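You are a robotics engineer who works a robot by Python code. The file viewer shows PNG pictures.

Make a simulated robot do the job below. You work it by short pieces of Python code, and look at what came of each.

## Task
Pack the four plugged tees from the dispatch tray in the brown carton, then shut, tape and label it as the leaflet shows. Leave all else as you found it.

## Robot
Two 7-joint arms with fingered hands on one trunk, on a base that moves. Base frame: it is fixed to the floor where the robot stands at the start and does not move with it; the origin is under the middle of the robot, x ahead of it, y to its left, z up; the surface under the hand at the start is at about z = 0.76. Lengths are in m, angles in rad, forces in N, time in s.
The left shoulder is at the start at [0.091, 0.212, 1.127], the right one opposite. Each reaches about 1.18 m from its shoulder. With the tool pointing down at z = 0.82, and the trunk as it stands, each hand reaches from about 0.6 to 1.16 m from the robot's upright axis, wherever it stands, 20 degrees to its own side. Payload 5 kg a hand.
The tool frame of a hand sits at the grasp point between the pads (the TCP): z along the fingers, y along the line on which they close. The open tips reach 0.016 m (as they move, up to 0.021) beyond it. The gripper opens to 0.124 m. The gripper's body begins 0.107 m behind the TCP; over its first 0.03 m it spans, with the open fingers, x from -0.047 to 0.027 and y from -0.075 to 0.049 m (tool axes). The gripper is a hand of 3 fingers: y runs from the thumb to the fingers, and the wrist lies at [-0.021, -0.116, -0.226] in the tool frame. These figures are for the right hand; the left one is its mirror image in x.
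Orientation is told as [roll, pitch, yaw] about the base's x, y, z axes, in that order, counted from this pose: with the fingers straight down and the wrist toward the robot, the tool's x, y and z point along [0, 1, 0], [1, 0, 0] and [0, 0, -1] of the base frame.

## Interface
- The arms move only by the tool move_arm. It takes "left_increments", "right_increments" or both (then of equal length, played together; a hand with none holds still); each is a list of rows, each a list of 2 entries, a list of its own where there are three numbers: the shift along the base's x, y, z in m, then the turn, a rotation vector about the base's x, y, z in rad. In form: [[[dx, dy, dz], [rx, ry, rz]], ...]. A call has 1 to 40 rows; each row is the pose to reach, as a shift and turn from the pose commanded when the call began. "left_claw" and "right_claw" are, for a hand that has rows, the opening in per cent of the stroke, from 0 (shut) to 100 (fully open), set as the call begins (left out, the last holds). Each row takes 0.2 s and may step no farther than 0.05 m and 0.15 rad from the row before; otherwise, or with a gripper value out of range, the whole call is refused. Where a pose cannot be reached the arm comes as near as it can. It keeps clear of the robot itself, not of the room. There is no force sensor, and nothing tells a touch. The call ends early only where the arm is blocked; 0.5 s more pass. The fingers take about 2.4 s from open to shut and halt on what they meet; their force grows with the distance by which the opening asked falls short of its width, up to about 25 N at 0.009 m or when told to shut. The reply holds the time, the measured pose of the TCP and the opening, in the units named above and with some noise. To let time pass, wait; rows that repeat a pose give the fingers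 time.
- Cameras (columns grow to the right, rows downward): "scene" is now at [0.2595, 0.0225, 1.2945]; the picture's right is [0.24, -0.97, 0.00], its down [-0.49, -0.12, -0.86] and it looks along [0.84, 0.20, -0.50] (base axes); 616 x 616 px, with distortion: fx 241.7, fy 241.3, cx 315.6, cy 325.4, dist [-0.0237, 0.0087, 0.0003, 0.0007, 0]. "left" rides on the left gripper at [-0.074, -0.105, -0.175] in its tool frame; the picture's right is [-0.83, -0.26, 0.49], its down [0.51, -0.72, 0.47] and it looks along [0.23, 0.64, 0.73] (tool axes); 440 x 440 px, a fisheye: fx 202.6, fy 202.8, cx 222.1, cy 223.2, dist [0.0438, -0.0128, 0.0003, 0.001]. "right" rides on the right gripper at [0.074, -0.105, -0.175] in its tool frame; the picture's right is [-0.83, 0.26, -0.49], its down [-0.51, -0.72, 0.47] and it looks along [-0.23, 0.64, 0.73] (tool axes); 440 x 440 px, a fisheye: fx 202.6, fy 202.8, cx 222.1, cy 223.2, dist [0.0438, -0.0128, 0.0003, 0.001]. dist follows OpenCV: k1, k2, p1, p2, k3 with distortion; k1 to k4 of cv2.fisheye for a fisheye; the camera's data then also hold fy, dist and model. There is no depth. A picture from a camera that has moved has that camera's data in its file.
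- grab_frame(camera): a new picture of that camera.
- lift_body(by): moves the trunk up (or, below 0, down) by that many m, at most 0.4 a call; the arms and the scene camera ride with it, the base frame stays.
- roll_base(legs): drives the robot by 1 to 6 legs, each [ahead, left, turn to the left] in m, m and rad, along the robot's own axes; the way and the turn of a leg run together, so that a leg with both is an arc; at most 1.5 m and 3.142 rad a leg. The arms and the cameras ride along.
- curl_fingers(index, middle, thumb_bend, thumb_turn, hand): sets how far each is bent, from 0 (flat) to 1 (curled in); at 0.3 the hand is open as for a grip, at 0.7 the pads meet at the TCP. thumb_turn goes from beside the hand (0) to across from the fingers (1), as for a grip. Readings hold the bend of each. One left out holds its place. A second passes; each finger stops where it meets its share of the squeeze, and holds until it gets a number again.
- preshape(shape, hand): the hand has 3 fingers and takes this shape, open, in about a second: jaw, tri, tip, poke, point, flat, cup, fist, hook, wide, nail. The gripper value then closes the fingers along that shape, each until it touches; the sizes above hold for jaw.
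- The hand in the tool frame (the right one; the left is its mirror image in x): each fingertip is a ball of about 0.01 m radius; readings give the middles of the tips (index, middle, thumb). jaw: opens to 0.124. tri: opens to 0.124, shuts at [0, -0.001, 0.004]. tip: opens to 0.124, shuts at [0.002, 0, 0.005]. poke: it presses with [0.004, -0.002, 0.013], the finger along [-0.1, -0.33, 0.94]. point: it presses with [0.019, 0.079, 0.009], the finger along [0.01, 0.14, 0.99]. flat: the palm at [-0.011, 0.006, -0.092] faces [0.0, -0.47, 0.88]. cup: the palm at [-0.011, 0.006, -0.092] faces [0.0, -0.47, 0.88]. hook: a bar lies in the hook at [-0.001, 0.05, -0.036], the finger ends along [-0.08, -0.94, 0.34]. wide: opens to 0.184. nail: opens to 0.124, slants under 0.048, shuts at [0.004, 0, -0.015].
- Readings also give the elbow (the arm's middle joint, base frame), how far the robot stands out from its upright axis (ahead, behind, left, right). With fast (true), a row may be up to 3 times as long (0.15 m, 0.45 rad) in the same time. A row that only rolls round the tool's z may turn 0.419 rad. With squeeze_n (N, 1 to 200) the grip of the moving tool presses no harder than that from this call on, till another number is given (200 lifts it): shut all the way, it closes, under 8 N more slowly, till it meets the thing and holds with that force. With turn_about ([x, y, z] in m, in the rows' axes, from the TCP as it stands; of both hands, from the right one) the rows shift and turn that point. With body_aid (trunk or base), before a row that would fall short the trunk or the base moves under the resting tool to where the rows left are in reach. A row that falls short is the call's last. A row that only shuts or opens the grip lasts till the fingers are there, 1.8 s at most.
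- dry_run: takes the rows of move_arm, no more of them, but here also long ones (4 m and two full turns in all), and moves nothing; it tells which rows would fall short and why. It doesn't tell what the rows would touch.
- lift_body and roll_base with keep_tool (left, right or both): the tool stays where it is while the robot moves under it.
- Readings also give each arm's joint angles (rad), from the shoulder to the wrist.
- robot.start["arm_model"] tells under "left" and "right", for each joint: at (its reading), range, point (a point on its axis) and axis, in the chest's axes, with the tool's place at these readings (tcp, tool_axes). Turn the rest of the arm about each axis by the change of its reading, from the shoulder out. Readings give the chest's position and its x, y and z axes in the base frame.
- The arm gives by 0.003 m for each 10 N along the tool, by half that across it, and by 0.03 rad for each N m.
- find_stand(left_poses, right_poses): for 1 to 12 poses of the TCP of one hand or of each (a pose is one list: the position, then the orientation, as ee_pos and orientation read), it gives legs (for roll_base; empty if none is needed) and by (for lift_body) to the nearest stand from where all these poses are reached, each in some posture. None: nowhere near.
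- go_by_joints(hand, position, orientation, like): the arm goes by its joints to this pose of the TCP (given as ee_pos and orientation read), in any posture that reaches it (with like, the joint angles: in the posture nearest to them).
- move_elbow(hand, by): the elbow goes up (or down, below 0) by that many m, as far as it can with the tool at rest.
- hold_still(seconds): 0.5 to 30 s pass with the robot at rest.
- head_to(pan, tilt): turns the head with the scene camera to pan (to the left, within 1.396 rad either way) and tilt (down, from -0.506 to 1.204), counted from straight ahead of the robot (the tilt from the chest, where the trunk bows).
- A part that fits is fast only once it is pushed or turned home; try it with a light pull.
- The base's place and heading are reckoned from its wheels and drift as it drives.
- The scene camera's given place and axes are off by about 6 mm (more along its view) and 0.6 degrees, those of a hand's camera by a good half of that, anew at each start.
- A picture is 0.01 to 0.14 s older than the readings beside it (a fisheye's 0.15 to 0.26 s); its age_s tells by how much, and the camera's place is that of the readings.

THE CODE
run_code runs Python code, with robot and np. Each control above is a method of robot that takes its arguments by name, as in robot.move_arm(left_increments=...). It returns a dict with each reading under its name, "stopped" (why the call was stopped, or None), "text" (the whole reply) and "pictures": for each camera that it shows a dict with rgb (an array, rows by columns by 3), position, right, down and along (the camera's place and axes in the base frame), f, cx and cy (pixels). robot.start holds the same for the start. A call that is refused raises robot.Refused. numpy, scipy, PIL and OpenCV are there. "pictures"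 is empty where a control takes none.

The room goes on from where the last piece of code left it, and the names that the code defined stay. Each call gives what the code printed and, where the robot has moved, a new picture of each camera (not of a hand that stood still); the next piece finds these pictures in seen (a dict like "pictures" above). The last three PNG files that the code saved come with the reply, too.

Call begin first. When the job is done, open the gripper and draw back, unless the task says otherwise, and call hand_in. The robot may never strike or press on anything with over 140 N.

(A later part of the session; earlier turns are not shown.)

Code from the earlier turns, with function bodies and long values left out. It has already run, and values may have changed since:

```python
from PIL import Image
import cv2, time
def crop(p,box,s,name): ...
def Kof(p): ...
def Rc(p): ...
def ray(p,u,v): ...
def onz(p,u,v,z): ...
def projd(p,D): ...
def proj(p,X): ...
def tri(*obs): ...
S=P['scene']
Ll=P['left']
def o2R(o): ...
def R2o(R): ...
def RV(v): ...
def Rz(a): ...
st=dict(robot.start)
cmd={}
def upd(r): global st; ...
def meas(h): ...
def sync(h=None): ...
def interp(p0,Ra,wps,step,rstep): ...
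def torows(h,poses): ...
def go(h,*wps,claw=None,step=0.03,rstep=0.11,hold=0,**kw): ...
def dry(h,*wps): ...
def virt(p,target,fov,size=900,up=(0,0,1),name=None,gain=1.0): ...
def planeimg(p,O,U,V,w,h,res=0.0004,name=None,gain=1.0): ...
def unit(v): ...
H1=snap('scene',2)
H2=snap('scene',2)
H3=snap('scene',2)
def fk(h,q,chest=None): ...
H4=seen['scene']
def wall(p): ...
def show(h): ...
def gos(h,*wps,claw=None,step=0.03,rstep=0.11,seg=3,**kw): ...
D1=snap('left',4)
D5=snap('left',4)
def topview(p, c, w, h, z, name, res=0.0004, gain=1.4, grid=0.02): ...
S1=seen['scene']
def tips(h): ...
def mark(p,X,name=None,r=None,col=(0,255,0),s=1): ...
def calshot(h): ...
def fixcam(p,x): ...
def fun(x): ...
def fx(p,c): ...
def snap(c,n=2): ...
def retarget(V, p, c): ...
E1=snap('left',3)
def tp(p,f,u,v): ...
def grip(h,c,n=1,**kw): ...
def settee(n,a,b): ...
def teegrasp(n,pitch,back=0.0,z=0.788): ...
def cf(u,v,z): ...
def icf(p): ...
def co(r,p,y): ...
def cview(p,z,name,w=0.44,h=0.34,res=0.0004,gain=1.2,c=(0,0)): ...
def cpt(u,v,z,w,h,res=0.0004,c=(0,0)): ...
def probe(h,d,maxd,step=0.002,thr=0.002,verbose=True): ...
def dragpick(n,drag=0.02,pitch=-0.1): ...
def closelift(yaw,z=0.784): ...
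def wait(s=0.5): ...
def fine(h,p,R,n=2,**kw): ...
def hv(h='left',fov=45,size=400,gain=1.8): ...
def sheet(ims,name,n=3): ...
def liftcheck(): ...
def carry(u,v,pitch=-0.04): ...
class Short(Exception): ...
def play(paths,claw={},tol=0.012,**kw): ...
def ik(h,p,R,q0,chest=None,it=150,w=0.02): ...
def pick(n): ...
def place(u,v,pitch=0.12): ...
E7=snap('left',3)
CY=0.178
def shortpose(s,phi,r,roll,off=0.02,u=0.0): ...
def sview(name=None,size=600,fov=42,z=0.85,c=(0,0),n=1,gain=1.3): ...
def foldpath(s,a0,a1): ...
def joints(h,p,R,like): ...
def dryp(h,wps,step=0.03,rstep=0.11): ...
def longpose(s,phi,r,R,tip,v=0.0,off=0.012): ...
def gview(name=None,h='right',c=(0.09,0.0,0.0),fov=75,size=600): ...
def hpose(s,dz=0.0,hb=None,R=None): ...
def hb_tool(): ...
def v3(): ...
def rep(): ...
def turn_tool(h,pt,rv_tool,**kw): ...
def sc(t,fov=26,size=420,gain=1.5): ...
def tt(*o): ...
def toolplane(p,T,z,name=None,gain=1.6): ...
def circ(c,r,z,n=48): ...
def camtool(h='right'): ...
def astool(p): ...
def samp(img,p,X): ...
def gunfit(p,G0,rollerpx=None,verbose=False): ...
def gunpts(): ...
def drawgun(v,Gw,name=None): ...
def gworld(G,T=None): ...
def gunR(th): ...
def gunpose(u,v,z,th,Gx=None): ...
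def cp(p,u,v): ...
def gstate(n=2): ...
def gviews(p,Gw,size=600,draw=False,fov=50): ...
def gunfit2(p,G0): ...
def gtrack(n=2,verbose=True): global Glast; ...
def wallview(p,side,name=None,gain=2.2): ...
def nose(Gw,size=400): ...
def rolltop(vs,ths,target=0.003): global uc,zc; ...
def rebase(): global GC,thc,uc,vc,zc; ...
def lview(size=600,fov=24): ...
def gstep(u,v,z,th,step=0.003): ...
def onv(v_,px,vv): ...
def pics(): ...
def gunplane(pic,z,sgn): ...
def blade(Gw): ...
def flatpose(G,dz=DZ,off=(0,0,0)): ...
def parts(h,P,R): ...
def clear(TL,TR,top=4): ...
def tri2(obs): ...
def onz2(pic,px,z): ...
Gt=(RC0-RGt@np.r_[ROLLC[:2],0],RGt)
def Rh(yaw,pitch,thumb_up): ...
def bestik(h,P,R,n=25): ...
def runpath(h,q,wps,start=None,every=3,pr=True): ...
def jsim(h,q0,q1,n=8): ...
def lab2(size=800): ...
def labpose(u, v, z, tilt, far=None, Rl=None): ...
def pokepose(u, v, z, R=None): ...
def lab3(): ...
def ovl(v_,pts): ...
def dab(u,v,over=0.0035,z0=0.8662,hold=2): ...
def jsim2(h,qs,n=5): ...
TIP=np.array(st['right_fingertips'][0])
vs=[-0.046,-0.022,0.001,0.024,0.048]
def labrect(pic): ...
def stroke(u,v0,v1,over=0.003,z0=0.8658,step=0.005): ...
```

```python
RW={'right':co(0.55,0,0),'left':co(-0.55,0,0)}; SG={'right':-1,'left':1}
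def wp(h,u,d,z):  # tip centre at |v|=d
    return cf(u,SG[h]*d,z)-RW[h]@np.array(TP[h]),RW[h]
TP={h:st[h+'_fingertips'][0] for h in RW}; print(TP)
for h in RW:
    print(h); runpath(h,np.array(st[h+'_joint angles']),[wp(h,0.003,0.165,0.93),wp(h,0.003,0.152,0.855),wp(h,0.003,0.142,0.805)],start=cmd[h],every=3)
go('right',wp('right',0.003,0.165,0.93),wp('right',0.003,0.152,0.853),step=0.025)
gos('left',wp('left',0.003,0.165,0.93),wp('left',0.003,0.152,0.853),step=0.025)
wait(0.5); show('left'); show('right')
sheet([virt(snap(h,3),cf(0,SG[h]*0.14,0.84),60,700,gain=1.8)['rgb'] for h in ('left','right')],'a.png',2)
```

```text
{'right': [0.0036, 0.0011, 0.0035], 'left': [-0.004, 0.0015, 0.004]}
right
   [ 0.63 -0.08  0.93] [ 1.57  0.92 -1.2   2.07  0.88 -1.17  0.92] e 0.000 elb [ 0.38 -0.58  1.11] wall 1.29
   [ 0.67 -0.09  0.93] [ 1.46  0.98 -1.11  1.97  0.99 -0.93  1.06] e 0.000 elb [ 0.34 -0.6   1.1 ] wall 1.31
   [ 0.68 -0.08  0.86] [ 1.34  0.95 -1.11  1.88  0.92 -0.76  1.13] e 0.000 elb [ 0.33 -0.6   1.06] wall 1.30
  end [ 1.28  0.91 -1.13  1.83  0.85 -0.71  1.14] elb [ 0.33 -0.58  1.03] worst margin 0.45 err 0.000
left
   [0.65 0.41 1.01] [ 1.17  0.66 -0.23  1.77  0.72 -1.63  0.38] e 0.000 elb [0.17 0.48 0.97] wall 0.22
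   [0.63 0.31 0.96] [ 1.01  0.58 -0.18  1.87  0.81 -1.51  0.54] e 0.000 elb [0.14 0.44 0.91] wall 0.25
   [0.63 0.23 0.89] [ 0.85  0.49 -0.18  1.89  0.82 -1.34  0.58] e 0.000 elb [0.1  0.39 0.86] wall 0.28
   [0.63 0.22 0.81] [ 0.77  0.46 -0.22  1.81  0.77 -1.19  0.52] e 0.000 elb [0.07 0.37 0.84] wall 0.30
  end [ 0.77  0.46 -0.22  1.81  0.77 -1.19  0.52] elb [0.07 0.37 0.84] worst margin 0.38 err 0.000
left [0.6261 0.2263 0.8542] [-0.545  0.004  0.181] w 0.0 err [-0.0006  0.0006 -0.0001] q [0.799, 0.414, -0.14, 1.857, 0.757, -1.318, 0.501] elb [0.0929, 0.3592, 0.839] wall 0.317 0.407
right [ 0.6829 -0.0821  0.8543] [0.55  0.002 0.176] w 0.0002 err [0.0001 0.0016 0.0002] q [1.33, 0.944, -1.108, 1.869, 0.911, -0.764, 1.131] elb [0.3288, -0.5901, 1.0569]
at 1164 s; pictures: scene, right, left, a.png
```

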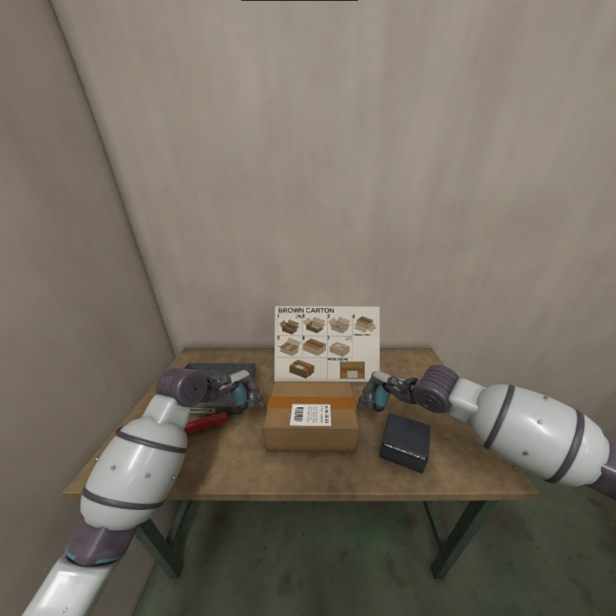

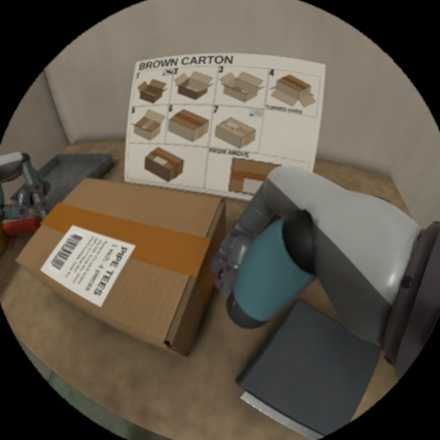

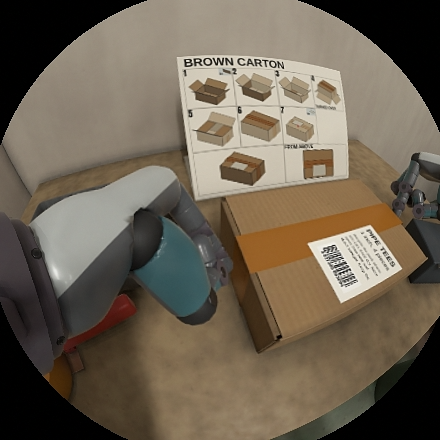

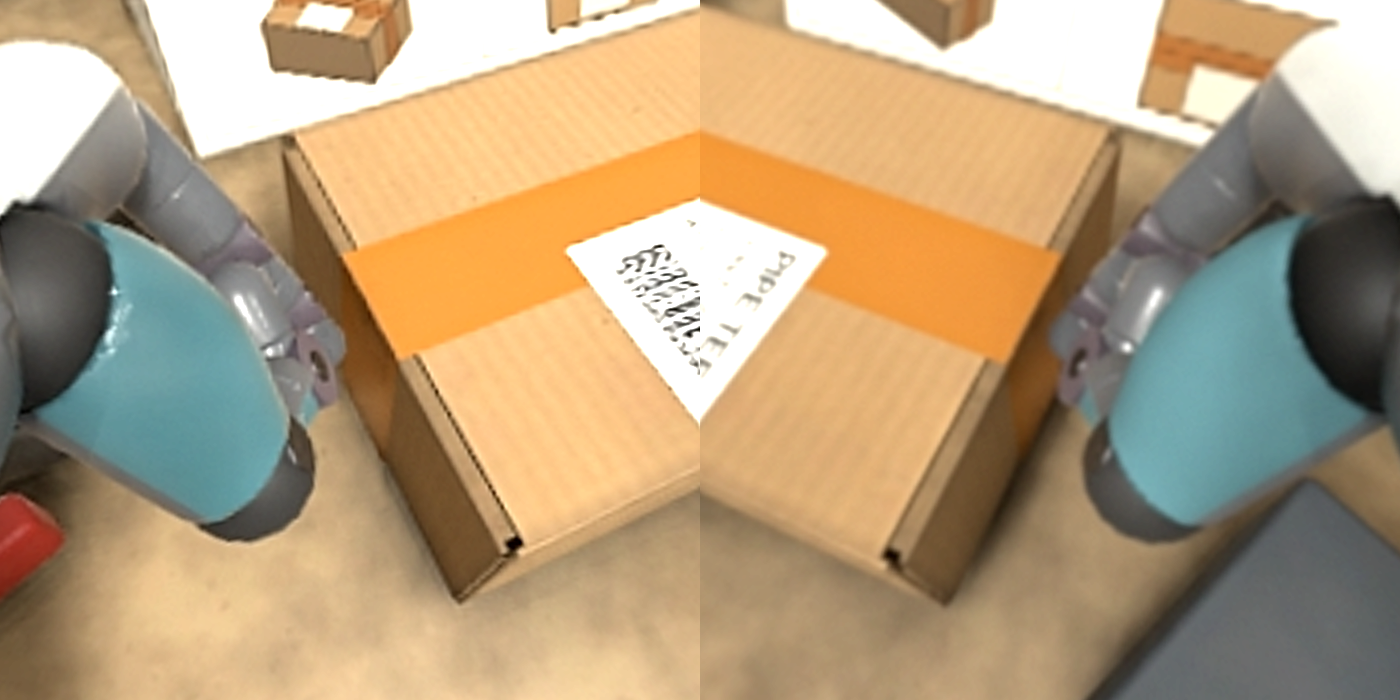

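```python
def both(u,d,z,step=0.004,hold=1):
    paths={h:interp(*cmd[h],[wp(h,u,d,z)],step,0.05) for h in RW}
    n=max(len(v) for v in paths.values())+hold
    play({h:v+[v[-1]]*(n-len(v)) for h,v in paths.items()})
    print('u %.3f d %.4f z %.3f'%(u,d,z),[(h,icf(tips(h)[0]).round(4).tolist(),round(float(((meas(h)[0]-cmd[h][0])@Rz(CY))[1]),4),st[h+'_fingertips'][0]) for h in ('left','right')])
for d in (0.145,0.143,0.1415,0.140,0.1385,0.137): both(0.003,d,0.852)
```

```text
u 0.003 d 0.1450 z 0.852 [('left', [0.0027, 0.146, 0.8509], 0.001, [-0.004, 0.0015, 0.004]), ('right', [0.0034, -0.1437, 0.8518], 0.0013, [0.0036, 0.0011, 0.0035])]
u 0.003 d 0.1430 z 0.852 [('left', [0.0026, 0.1427, 0.8517], -0.0003, [-0.004, 0.0015, 0.004]), ('right', [0.002, -0.1412, 0.8508], -0.0003, [0.0051, -0.0002, 0.005])]
u 0.003 d 0.1415 z 0.852 [('left', [0.0029, 0.1427, 0.8516], 0.0012, [-0.004, 0.0015, 0.004]), ('right', [0.0024, -0.1427, 0.852], -0.002, [0.0045, 0.0002, 0.0036])]
u 0.003 d 0.1400 z 0.852 [('left', [0.0032, 0.1424, 0.852], 0.0024, [-0.004, 0.0015, 0.004]), ('right', [0.0028, -0.1425, 0.8518], -0.0033, [0.0045, 0.0002, 0.0036])]
u 0.003 d 0.1385 z 0.852 [('left', [0.003, 0.1413, 0.8518], 0.0028, [-0.004, 0.0015, 0.004]), ('right', [0.0042, -0.1431, 0.8518], -0.0048, [0.0037, 0.0023, 0.0038])]
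u 0.003 d 0.1370 z 0.852 [('left', [0.0027, 0.1398, 0.8518], 0.0041, [-0.0053, 0.0009, 0.0043]), ('right', [0.0038, -0.1422, 0.8521], -0.0071, [0.0058, 0.0004, 0.0035])]
at 1169 s; pictures: scene, right, left
```

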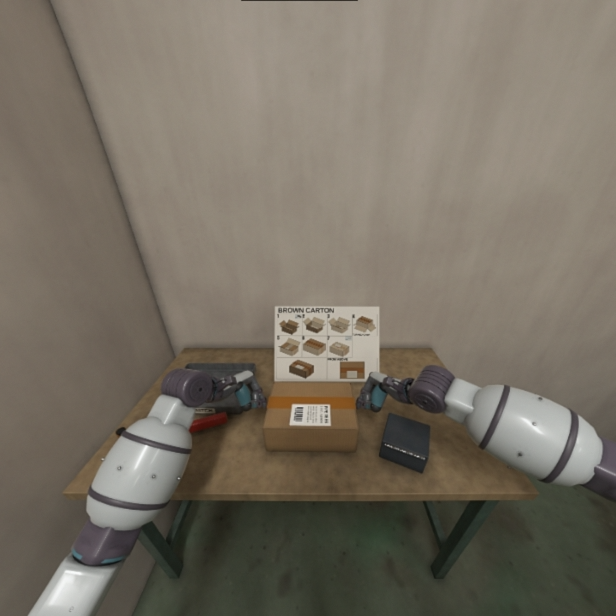

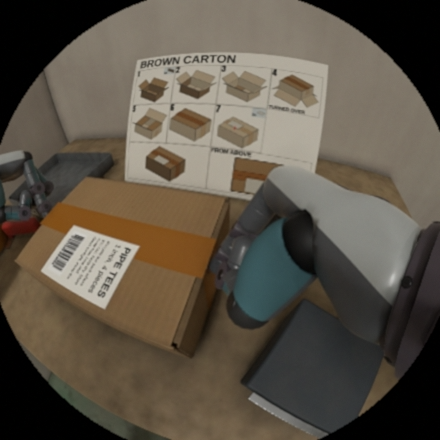

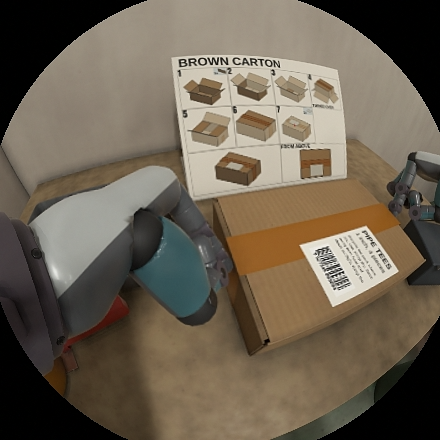

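```python
D=0.1385
both(0.003,D,0.853); both(0.003,D,0.828); both(0.003,D,0.804); both(0.003,0.148,0.804,step=0.006,hold=0)
for u in (-0.010,0.016):
    both(u,0.148,0.854,step=0.015,hold=0); both(u,D,0.854,step=0.003); both(u,D,0.804); both(u,0.148,0.804,step=0.006,hold=0)
both(0.003,0.155,0.85,step=0.015,hold=0); both(0.003,0.19,0.93,step=0.025); wait(0.5)
pl_=snap('left',4); pr_=snap('right',4)
sheet([wallview(pl_,1,gain=2.2),wallview(pr_,-1,gain=2.2)],'a.png',2)
print(labrect(snap('scene',4)))
```

```text
u 0.003 d 0.1385 z 0.853 [('left', [0.0034, 0.1412, 0.8515], 0.0028, [-0.0039, 0.0019, 0.0045]), ('right', [0.0023, -0.1446, 0.8525], -0.0066, [0.0044, 0.0001, 0.0032])]
u 0.003 d 0.1385 z 0.828 [('left', [0.0042, 0.1413, 0.8309], 0.003, [-0.0039, 0.0019, 0.0045]), ('right', [0.002, -0.1432, 0.829], -0.006, [0.0046, -0.0001, 0.0043])]
u 0.003 d 0.1385 z 0.804 [('left', [0.0068, 0.1398, 0.8025], 0.0025, [-0.0041, 0.0045, 0.0061]), ('right', [-0.0001, -0.145, 0.8071], -0.0062, [0.0042, -0.0031, 0.002])]
u 0.003 d 0.1480 z 0.804 [('left', [0.0042, 0.1481, 0.8063], 0.0002, [-0.0044, 0.0019, 0.0035]), ('right', [0.0036, -0.1466, 0.8038], 0.0009, [0.0038, 0.0021, 0.0041])]
u -0.010 d 0.1480 z 0.854 [('left', [-0.0127, 0.1486, 0.8531], 0.0006, [-0.0037, 0.001, 0.0046]), ('right', [-0.0104, -0.1469, 0.854], 0.0006, [0.0038, 0.0021, 0.0041])]
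u -0.010 d 0.1385 z 0.854 [('left', [-0.0105, 0.1422, 0.8538], 0.0037, [-0.0037, 0.001, 0.0046]), ('right', [-0.0095, -0.1436, 0.8539], -0.0059, [0.0046, 0.0016, 0.0034])]
u -0.010 d 0.1385 z 0.804 [('left', [-0.0097, 0.141, 0.8073], 0.0039, [-0.0054, 0.0007, 0.0044]), ('right', [-0.0085, -0.1433, 0.8077], -0.0061, [0.0051, 0.001, 0.0035])]
u -0.010 d 0.1480 z 0.804 [('left', [-0.0103, 0.1484, 0.8034], 0.0003, [-0.0038, 0.002, 0.0041]), ('right', [-0.0089, -0.1447, 0.8044], 0.0018, [0.0049, 0.0021, 0.0043])]
u 0.016 d 0.1480 z 0.854 [('left', [0.0189, 0.1494, 0.8529], 0.0013, [-0.0038, 0.002, 0.0041]), ('right', [0.0166, -0.1466, 0.8536], 0.0015, [0.0037, 0.0002, 0.0032])]
u 0.016 d 0.1385 z 0.854 [('left', [0.0171, 0.1417, 0.8543], 0.003, [-0.0038, 0.002, 0.0041]), ('right', [0.0164, -0.1451, 0.854], -0.0066, [0.0037, 0.0002, 0.0032])]
u 0.016 d 0.1385 z 0.804 [('left', [0.0144, 0.1417, 0.8066], 0.0032, [-0.0041, 0.0005, 0.004]), ('right', [0.0192, -0.1447, 0.807], -0.0065, [0.0037, 0.0022, 0.0039])]
u 0.016 d 0.1480 z 0.804 [('left', [0.018, 0.1482, 0.8033], -0.0007, [-0.0029, 0.0028, 0.0041]), ('right', [0.0174, -0.1466, 0.8029], 0.0011, [0.0037, 0.0022, 0.0039])]
u 0.003 d 0.1550 z 0.850 [('left', [0.003, 0.1565, 0.8478], 0.002, [-0.0045, 0.0016, 0.0041]), ('right', [0.0021, -0.1539, 0.8495], 0.0003, [0.0042, 0.0019, 0.0041])]
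u 0.003 d 0.1900 z 0.930 [('left', [0.0005, 0.1918, 0.9304], 0.0023, [-0.0045, 0.0016, 0.0041]), ('right', [0.0024, -0.1893, 0.9307], -0.0001, [0.0042, 0.0019, 0.0041])]
(-0.0448, 0.0021, 0.1162, 0.0793, 0.4)
at 1191 s; pictures: scene, right, left, a.png
```

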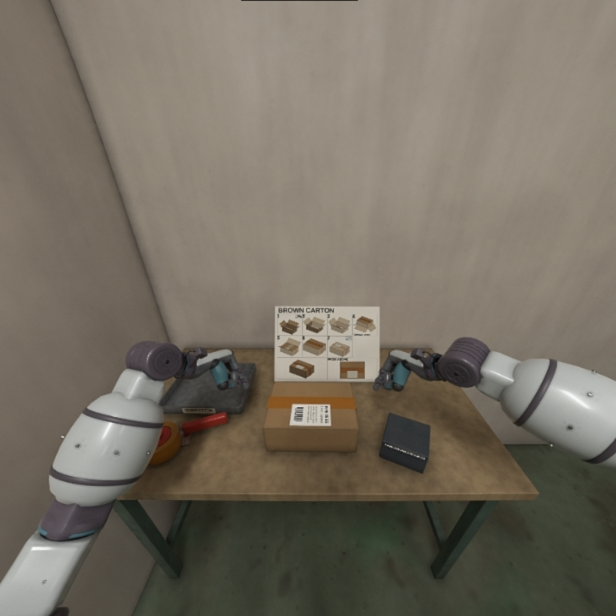

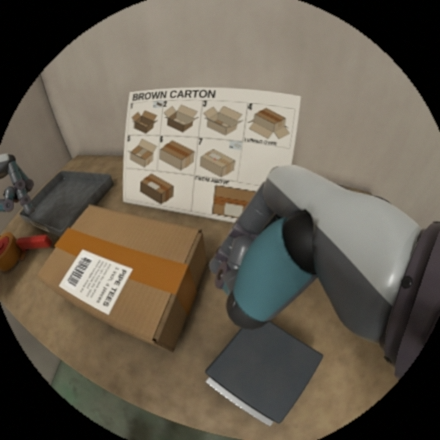

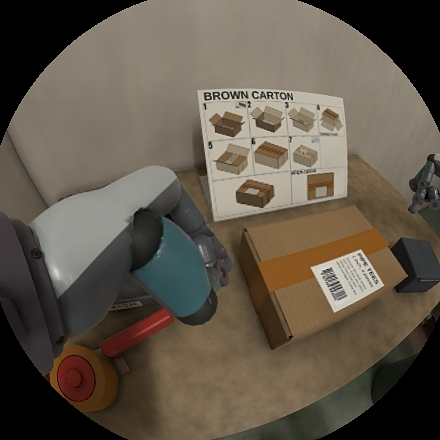

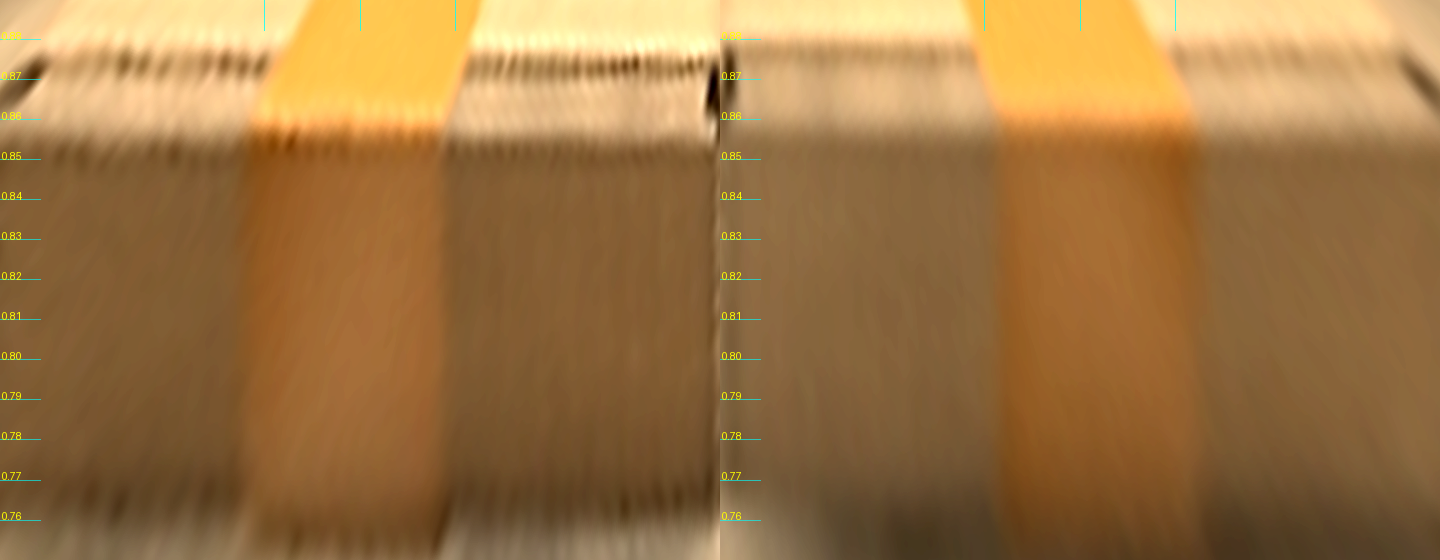

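```python
gos('left',(np.array([0.62,0.36,1.03]),o2R([0,0,0.15])),step=0.03,seg=4)
go('right',(np.array([0.68,-0.32,1.03]),o2R([0,0,0.1])))
upd(robot.preshape(shape='jaw',hand='left')); upd(robot.preshape(shape='jaw',hand='right'))
grip('left',100,2,squeeze_n=200); grip('right',100,2); wait(3.0); show('left'); show('right')
s=snap('scene',4)
s0=S
a=planeimg(s0,np.array([1.15,0.75,0.76]),np.array([0,-1,0.]),np.array([-1,0,0.]),1.3,0.85,0.0012,None,1.3)
b_=planeimg(s,np.array([1.15,0.75,0.76]),np.array([0,-1,0.]),np.array([-1,0,0.]),1.3,0.85,0.0012,None,1.3)
Image.fromarray(np.vstack([a,b_])).save('a.png')
sheet([virt(s,cf(0.05,0.05,0.83),62,1000,gain=1.3)['rgb']],'b.png',1)
print(labrect(s))
```

```text
left [0.6193 0.361  1.0305] [-0.004 -0.004  0.146] w 0.1173 err [-0.0007  0.001   0.0005] q [1.18, 0.661, -0.288, 1.908, 0.681, -1.716, 0.412] elb [0.1713, 0.4743, 0.9769] wall 0.219 0.383
right [ 0.6791 -0.3188  1.0284] [ 0.    -0.002  0.097] w 0.118 err [-0.0009  0.0012 -0.0016] q [1.637, 1.251, -1.079, 2.037, 1.026, -1.288, 0.866] elb [0.2766, -0.6801, 1.1895] 
(-0.0447, 0.002, 0.1163, 0.0792, 0.6)
at 1203 s; pictures: scene, right, left, a.png, b.png
```

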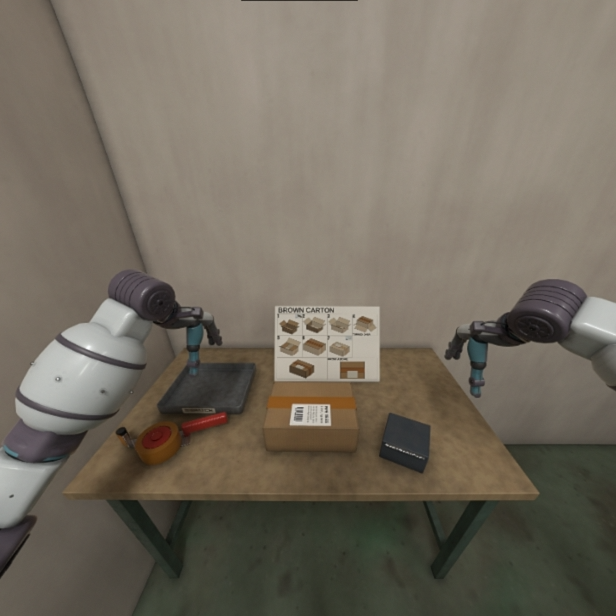

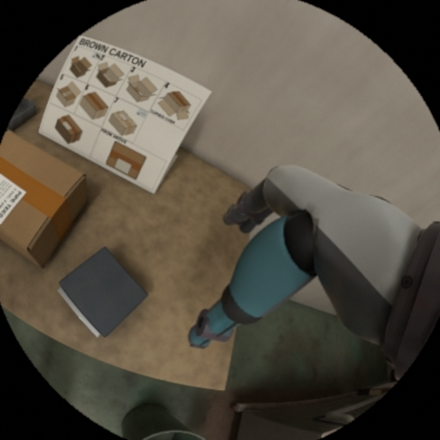

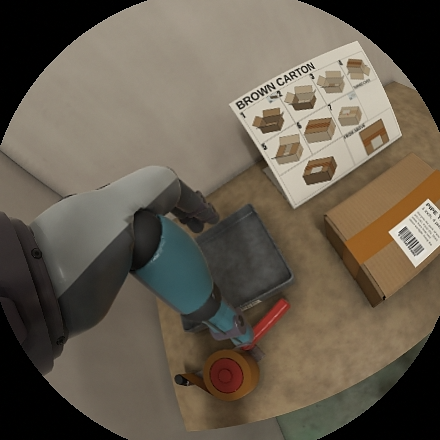

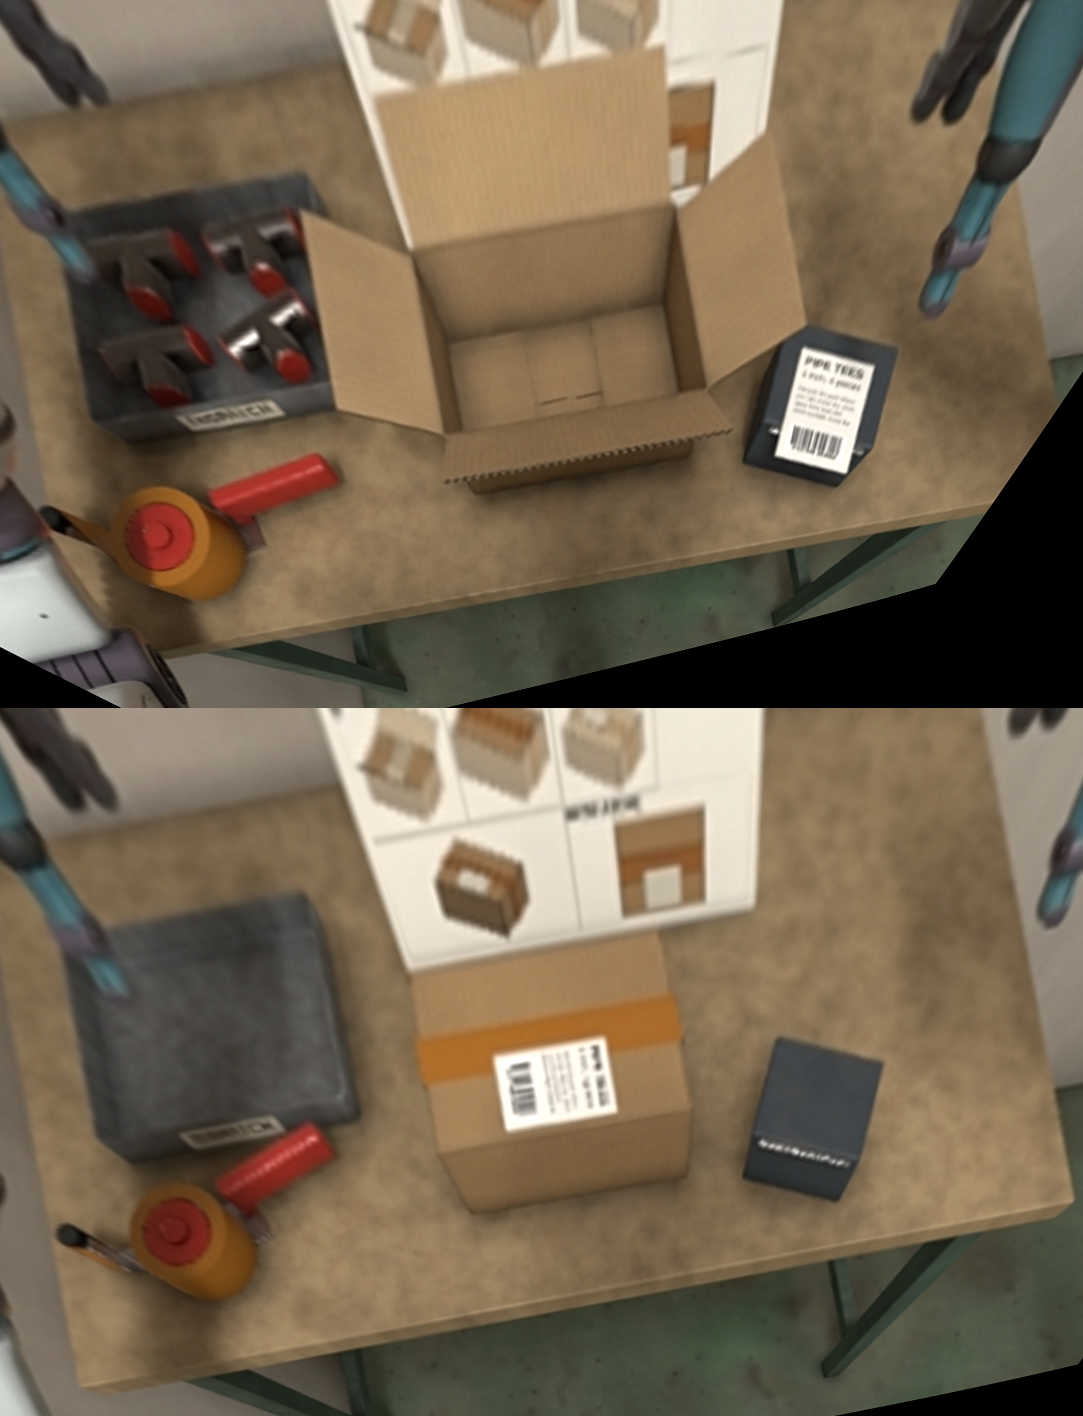

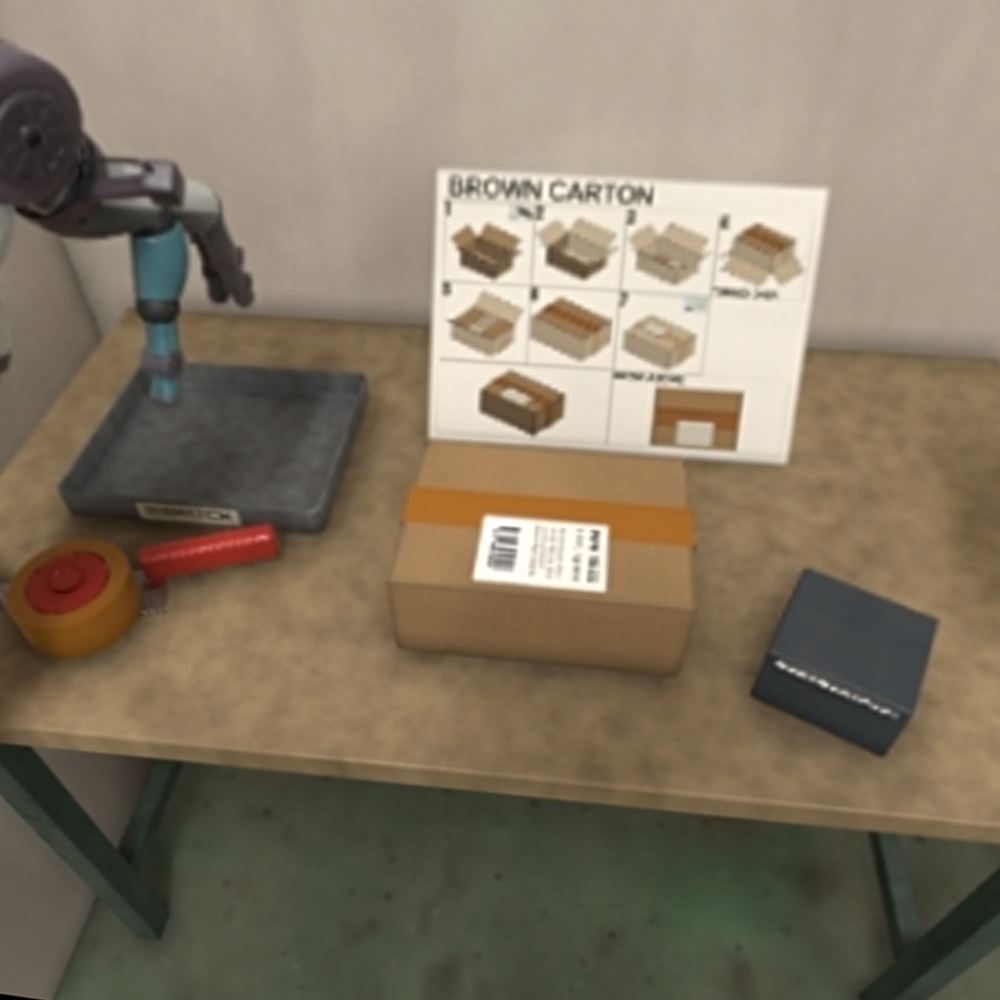

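```python
ims=[drawgun(virt(x,[0.52,0.47,0.78],f,600,up=(1,0,0),gain=1.8),Gt) for x,f in ((S,40),(D1,70),(D5,70),(E1,60),(E7,70),(s,30))]
sheet(ims,'a.png',3)
```

```text
at 1203 s; pictures: a.png
```

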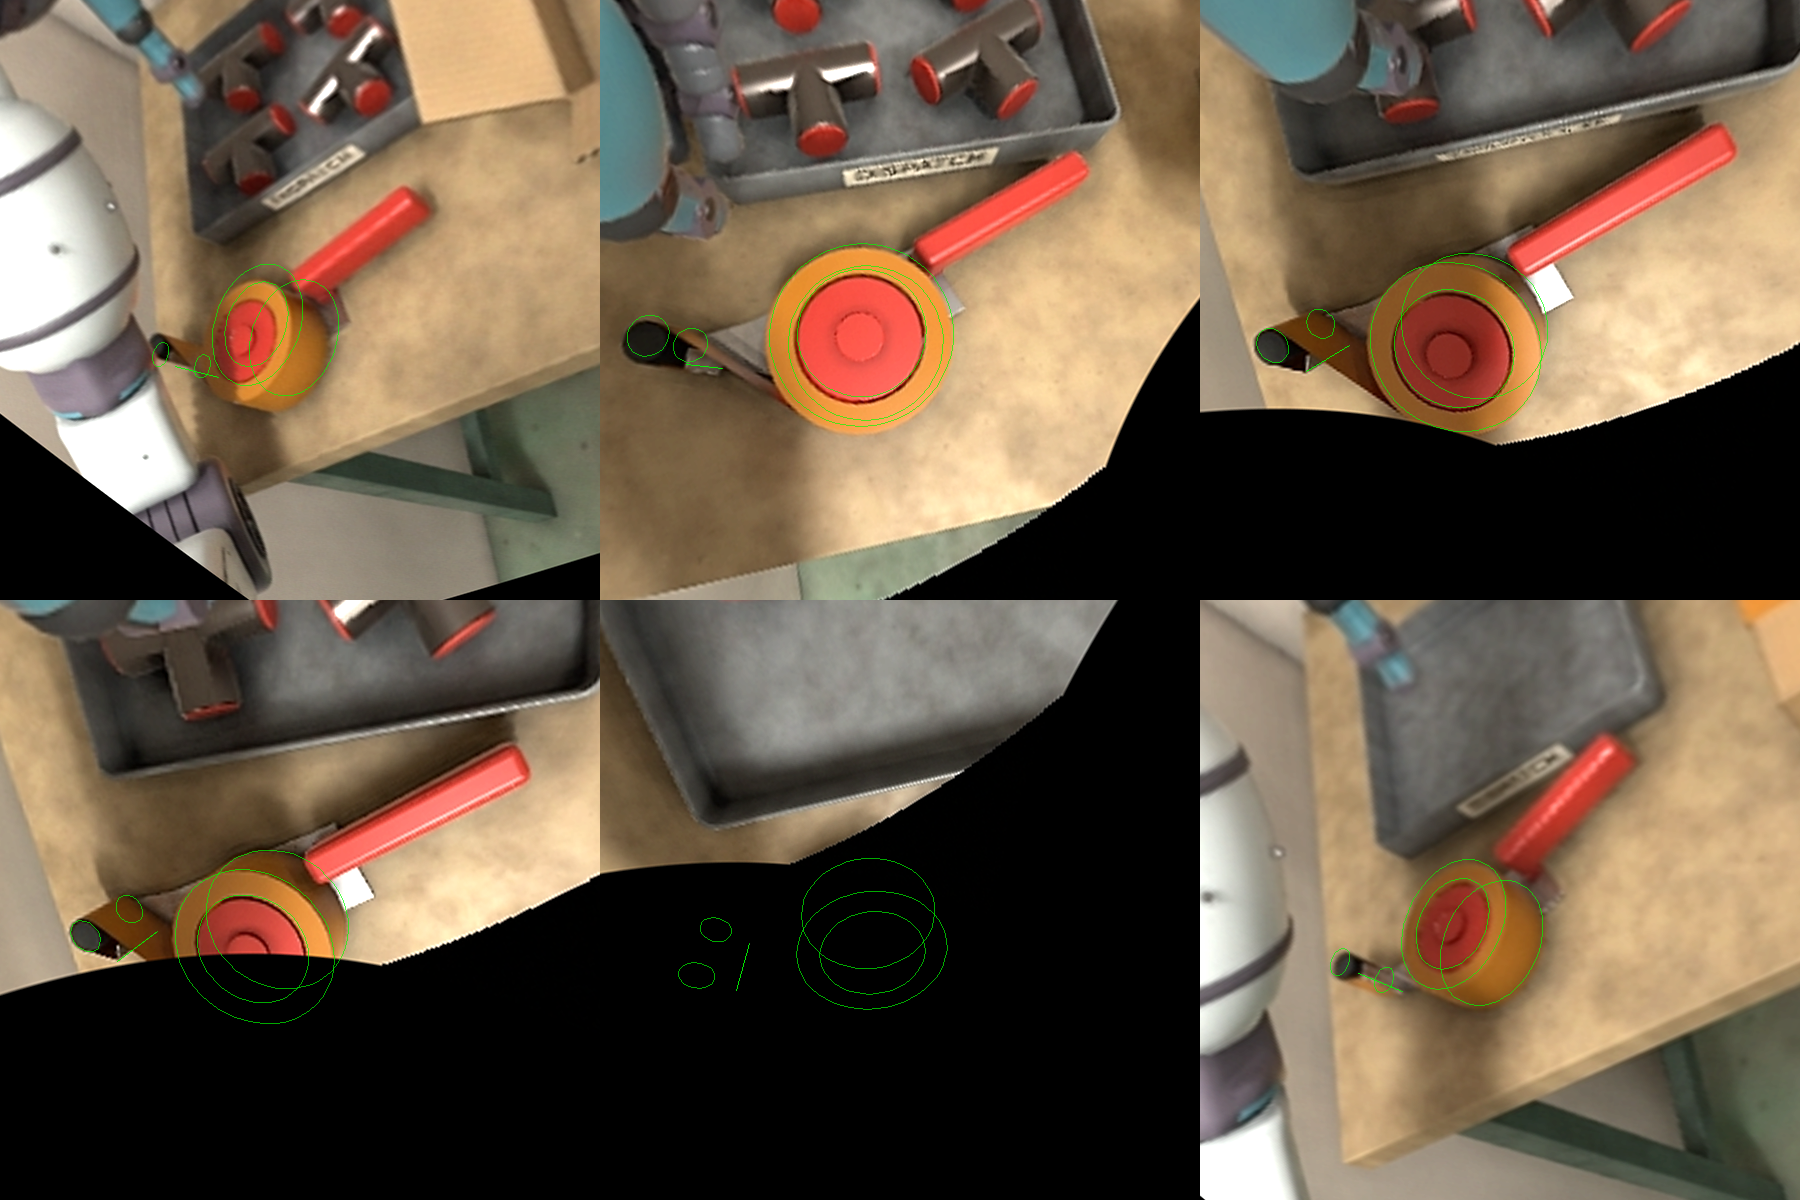

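```python
print(S['position'],robot.start['pictures']['scene']['position'], np.abs(S['rgb'].astype(int)-robot.start['pictures']['scene']['rgb']).mean())
VS=virt(S,[0.55,0.45,0.78],44,900,gain=1.6); VN=virt(s,[0.55,0.45,0.78],34,900,gain=1.6)
sheet([VS['rgb'],VN['rgb']],'a.png',2)
sheet([cv2.resize(robot.start['pictures']['left']['rgb'],(700,700)),cv2.resize(Ll['rgb'],(700,700)),cv2.resize(H1['rgb'],(700,700)),cv2.resize(H4['rgb'],(700,700))],'b.png',2)
```

```text
[0.2595 0.0225 1.2945] [0.2595 0.0225 1.2945] 0.0
at 1203 s; pictures: a.png, b.png
```

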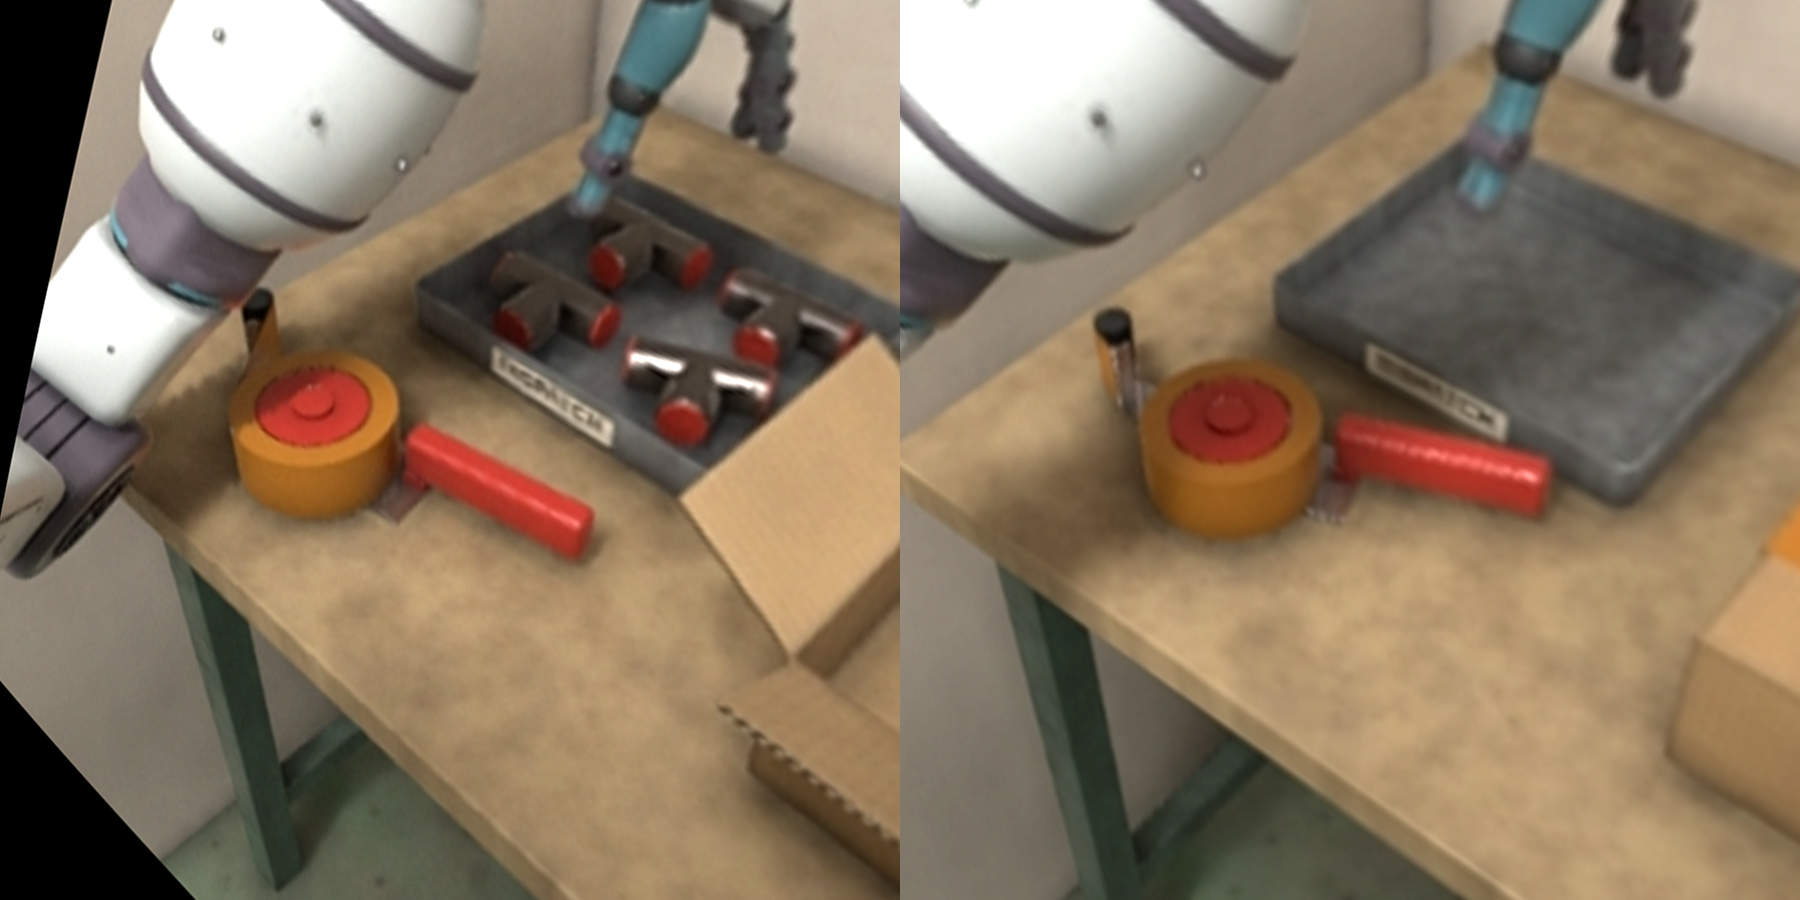

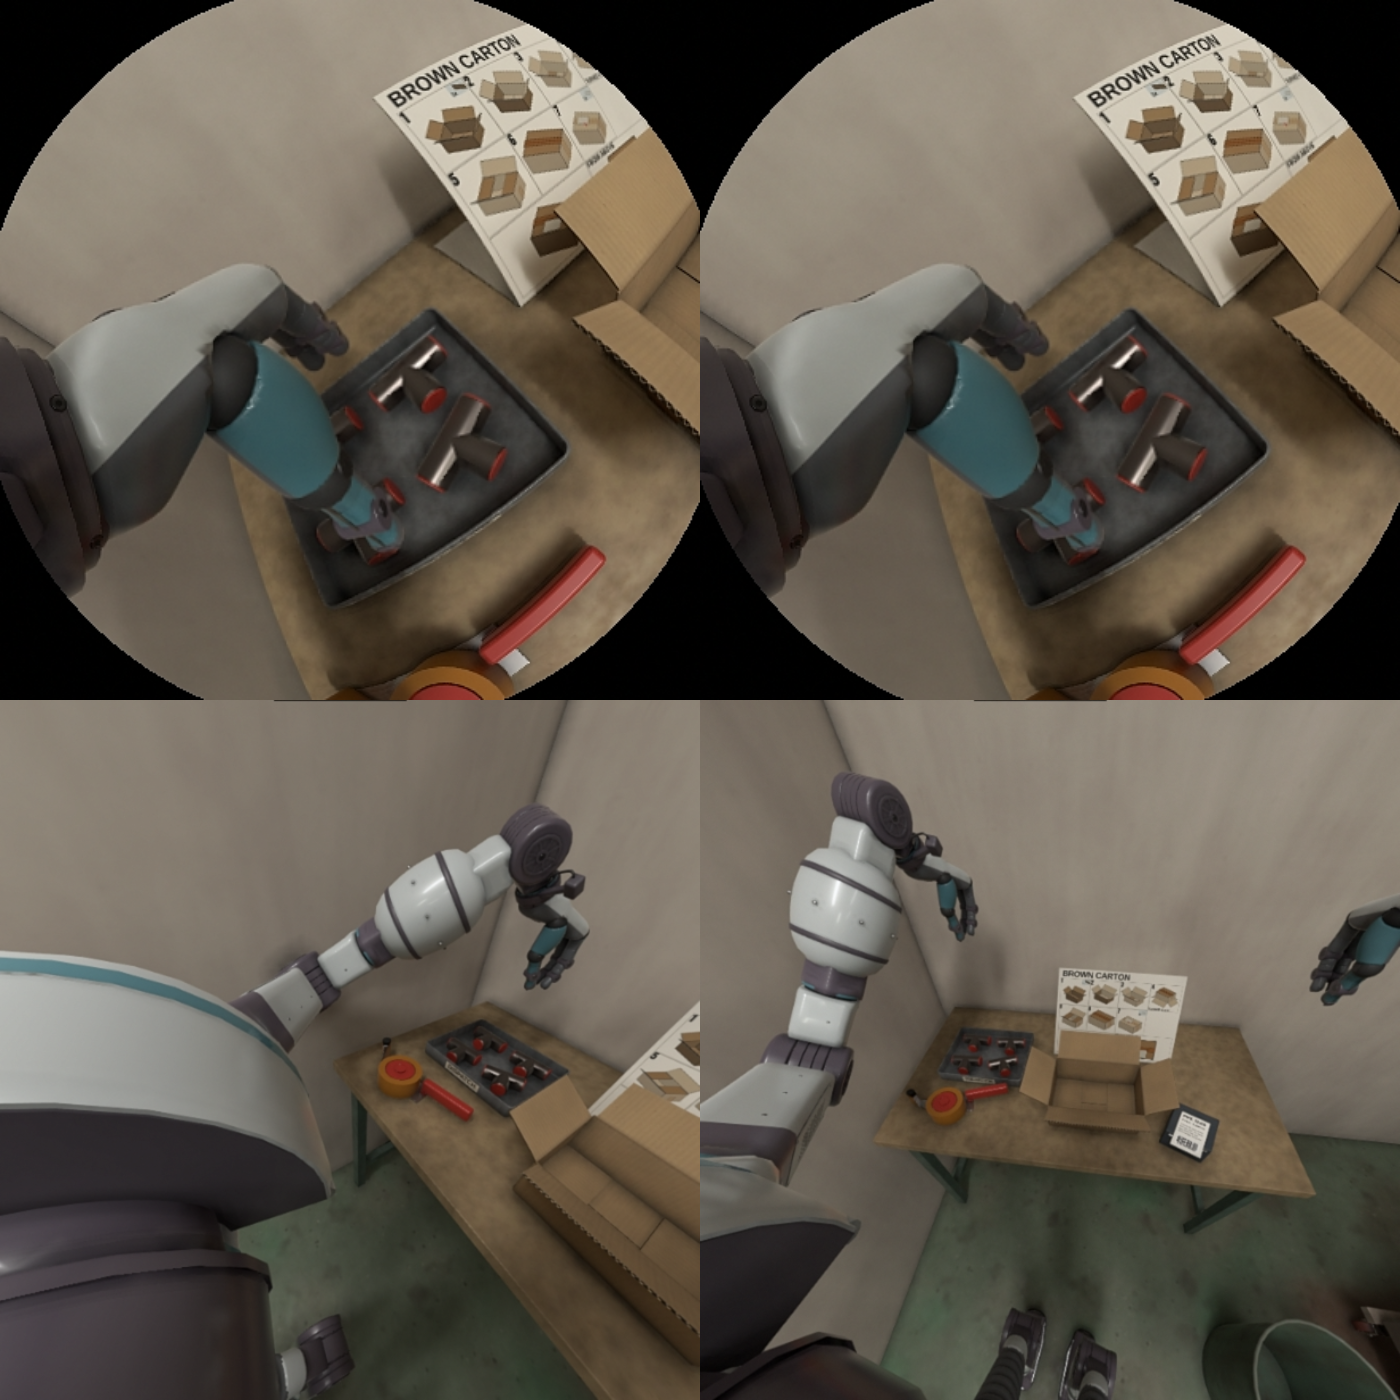

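```python
pts={'roller':((259,299),(212,320),0.816),'knob':((313,398),(328,410),0.818),'butt':((584,518),(645,470),0.803),'hbase':((417,436),(445,426),0.803),
     'trayNL':((418,286),(376,287),0.798),'labL':((492,349),(467,346),0.792),'labR':((612,423),(605,416),0.792)}
M={}
for k,(a_,b_,z) in pts.items():
    A0=onz2(VS,a_,z); B0=onz2(VN,b_,z); M[k]=(A0,B0); print(k,A0[:2].round(4),B0[:2].round(4),(B0-A0)[:2].round(4))
ofs=np.mean([M[k][1]-M[k][0] for k in ('trayNL','labL','labR')],0); print('frame offset',ofs)
for k in ('roller','knob','hbase','butt'): print(k,'moved',(M[k][1]-M[k][0]-ofs)[:2].round(4))
for i in (0,1): d=M['butt'][i]-M['roller'][i]; print(np.degrees(np.arctan2(d[1],d[0])),np.linalg.norm(d[:2]))
sheet([virt(x,[0.55,0.45,0.78],40,600,gain=1.6)['rgb'] for x in (H1,H2,H3,H4,S1)]+[virt(robot.start['pictures']['scene']|{'model':S['model']},[0.55,0.45,0.78],40,600,gain=1.6)['rgb']],'a.png',3)
```

```text
roller [0.5031 0.6206] [0.4866 0.6103] [-0.0165 -0.0103]
knob [0.4828 0.5062] [0.4918 0.494 ] [ 0.009  -0.0122]
butt [0.5704 0.3395] [0.6119 0.3459] [0.0415 0.0064]
hbase [0.5268 0.453 ] [0.5462 0.4501] [ 0.0194 -0.0029]
trayNL [0.6171 0.591 ] [0.6005 0.5867] [-0.0166 -0.0043]
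labL [0.6243 0.5067] [0.6125 0.5065] [-0.0118 -0.0002]
labR [0.6452 0.4011] [0.6348 0.4014] [-0.0104  0.0003]
frame offset [-0.0129 -0.0014  0.    ]
roller moved [-0.0036 -0.0089]
knob moved [ 0.022  -0.0108]
hbase moved [ 0.0323 -0.0015]
butt moved [0.0544 0.0078]
-76.53473660387198 0.28899807493112134
-64.64784577620104 0.2925119754474211
at 1203 s; pictures: a.png
```

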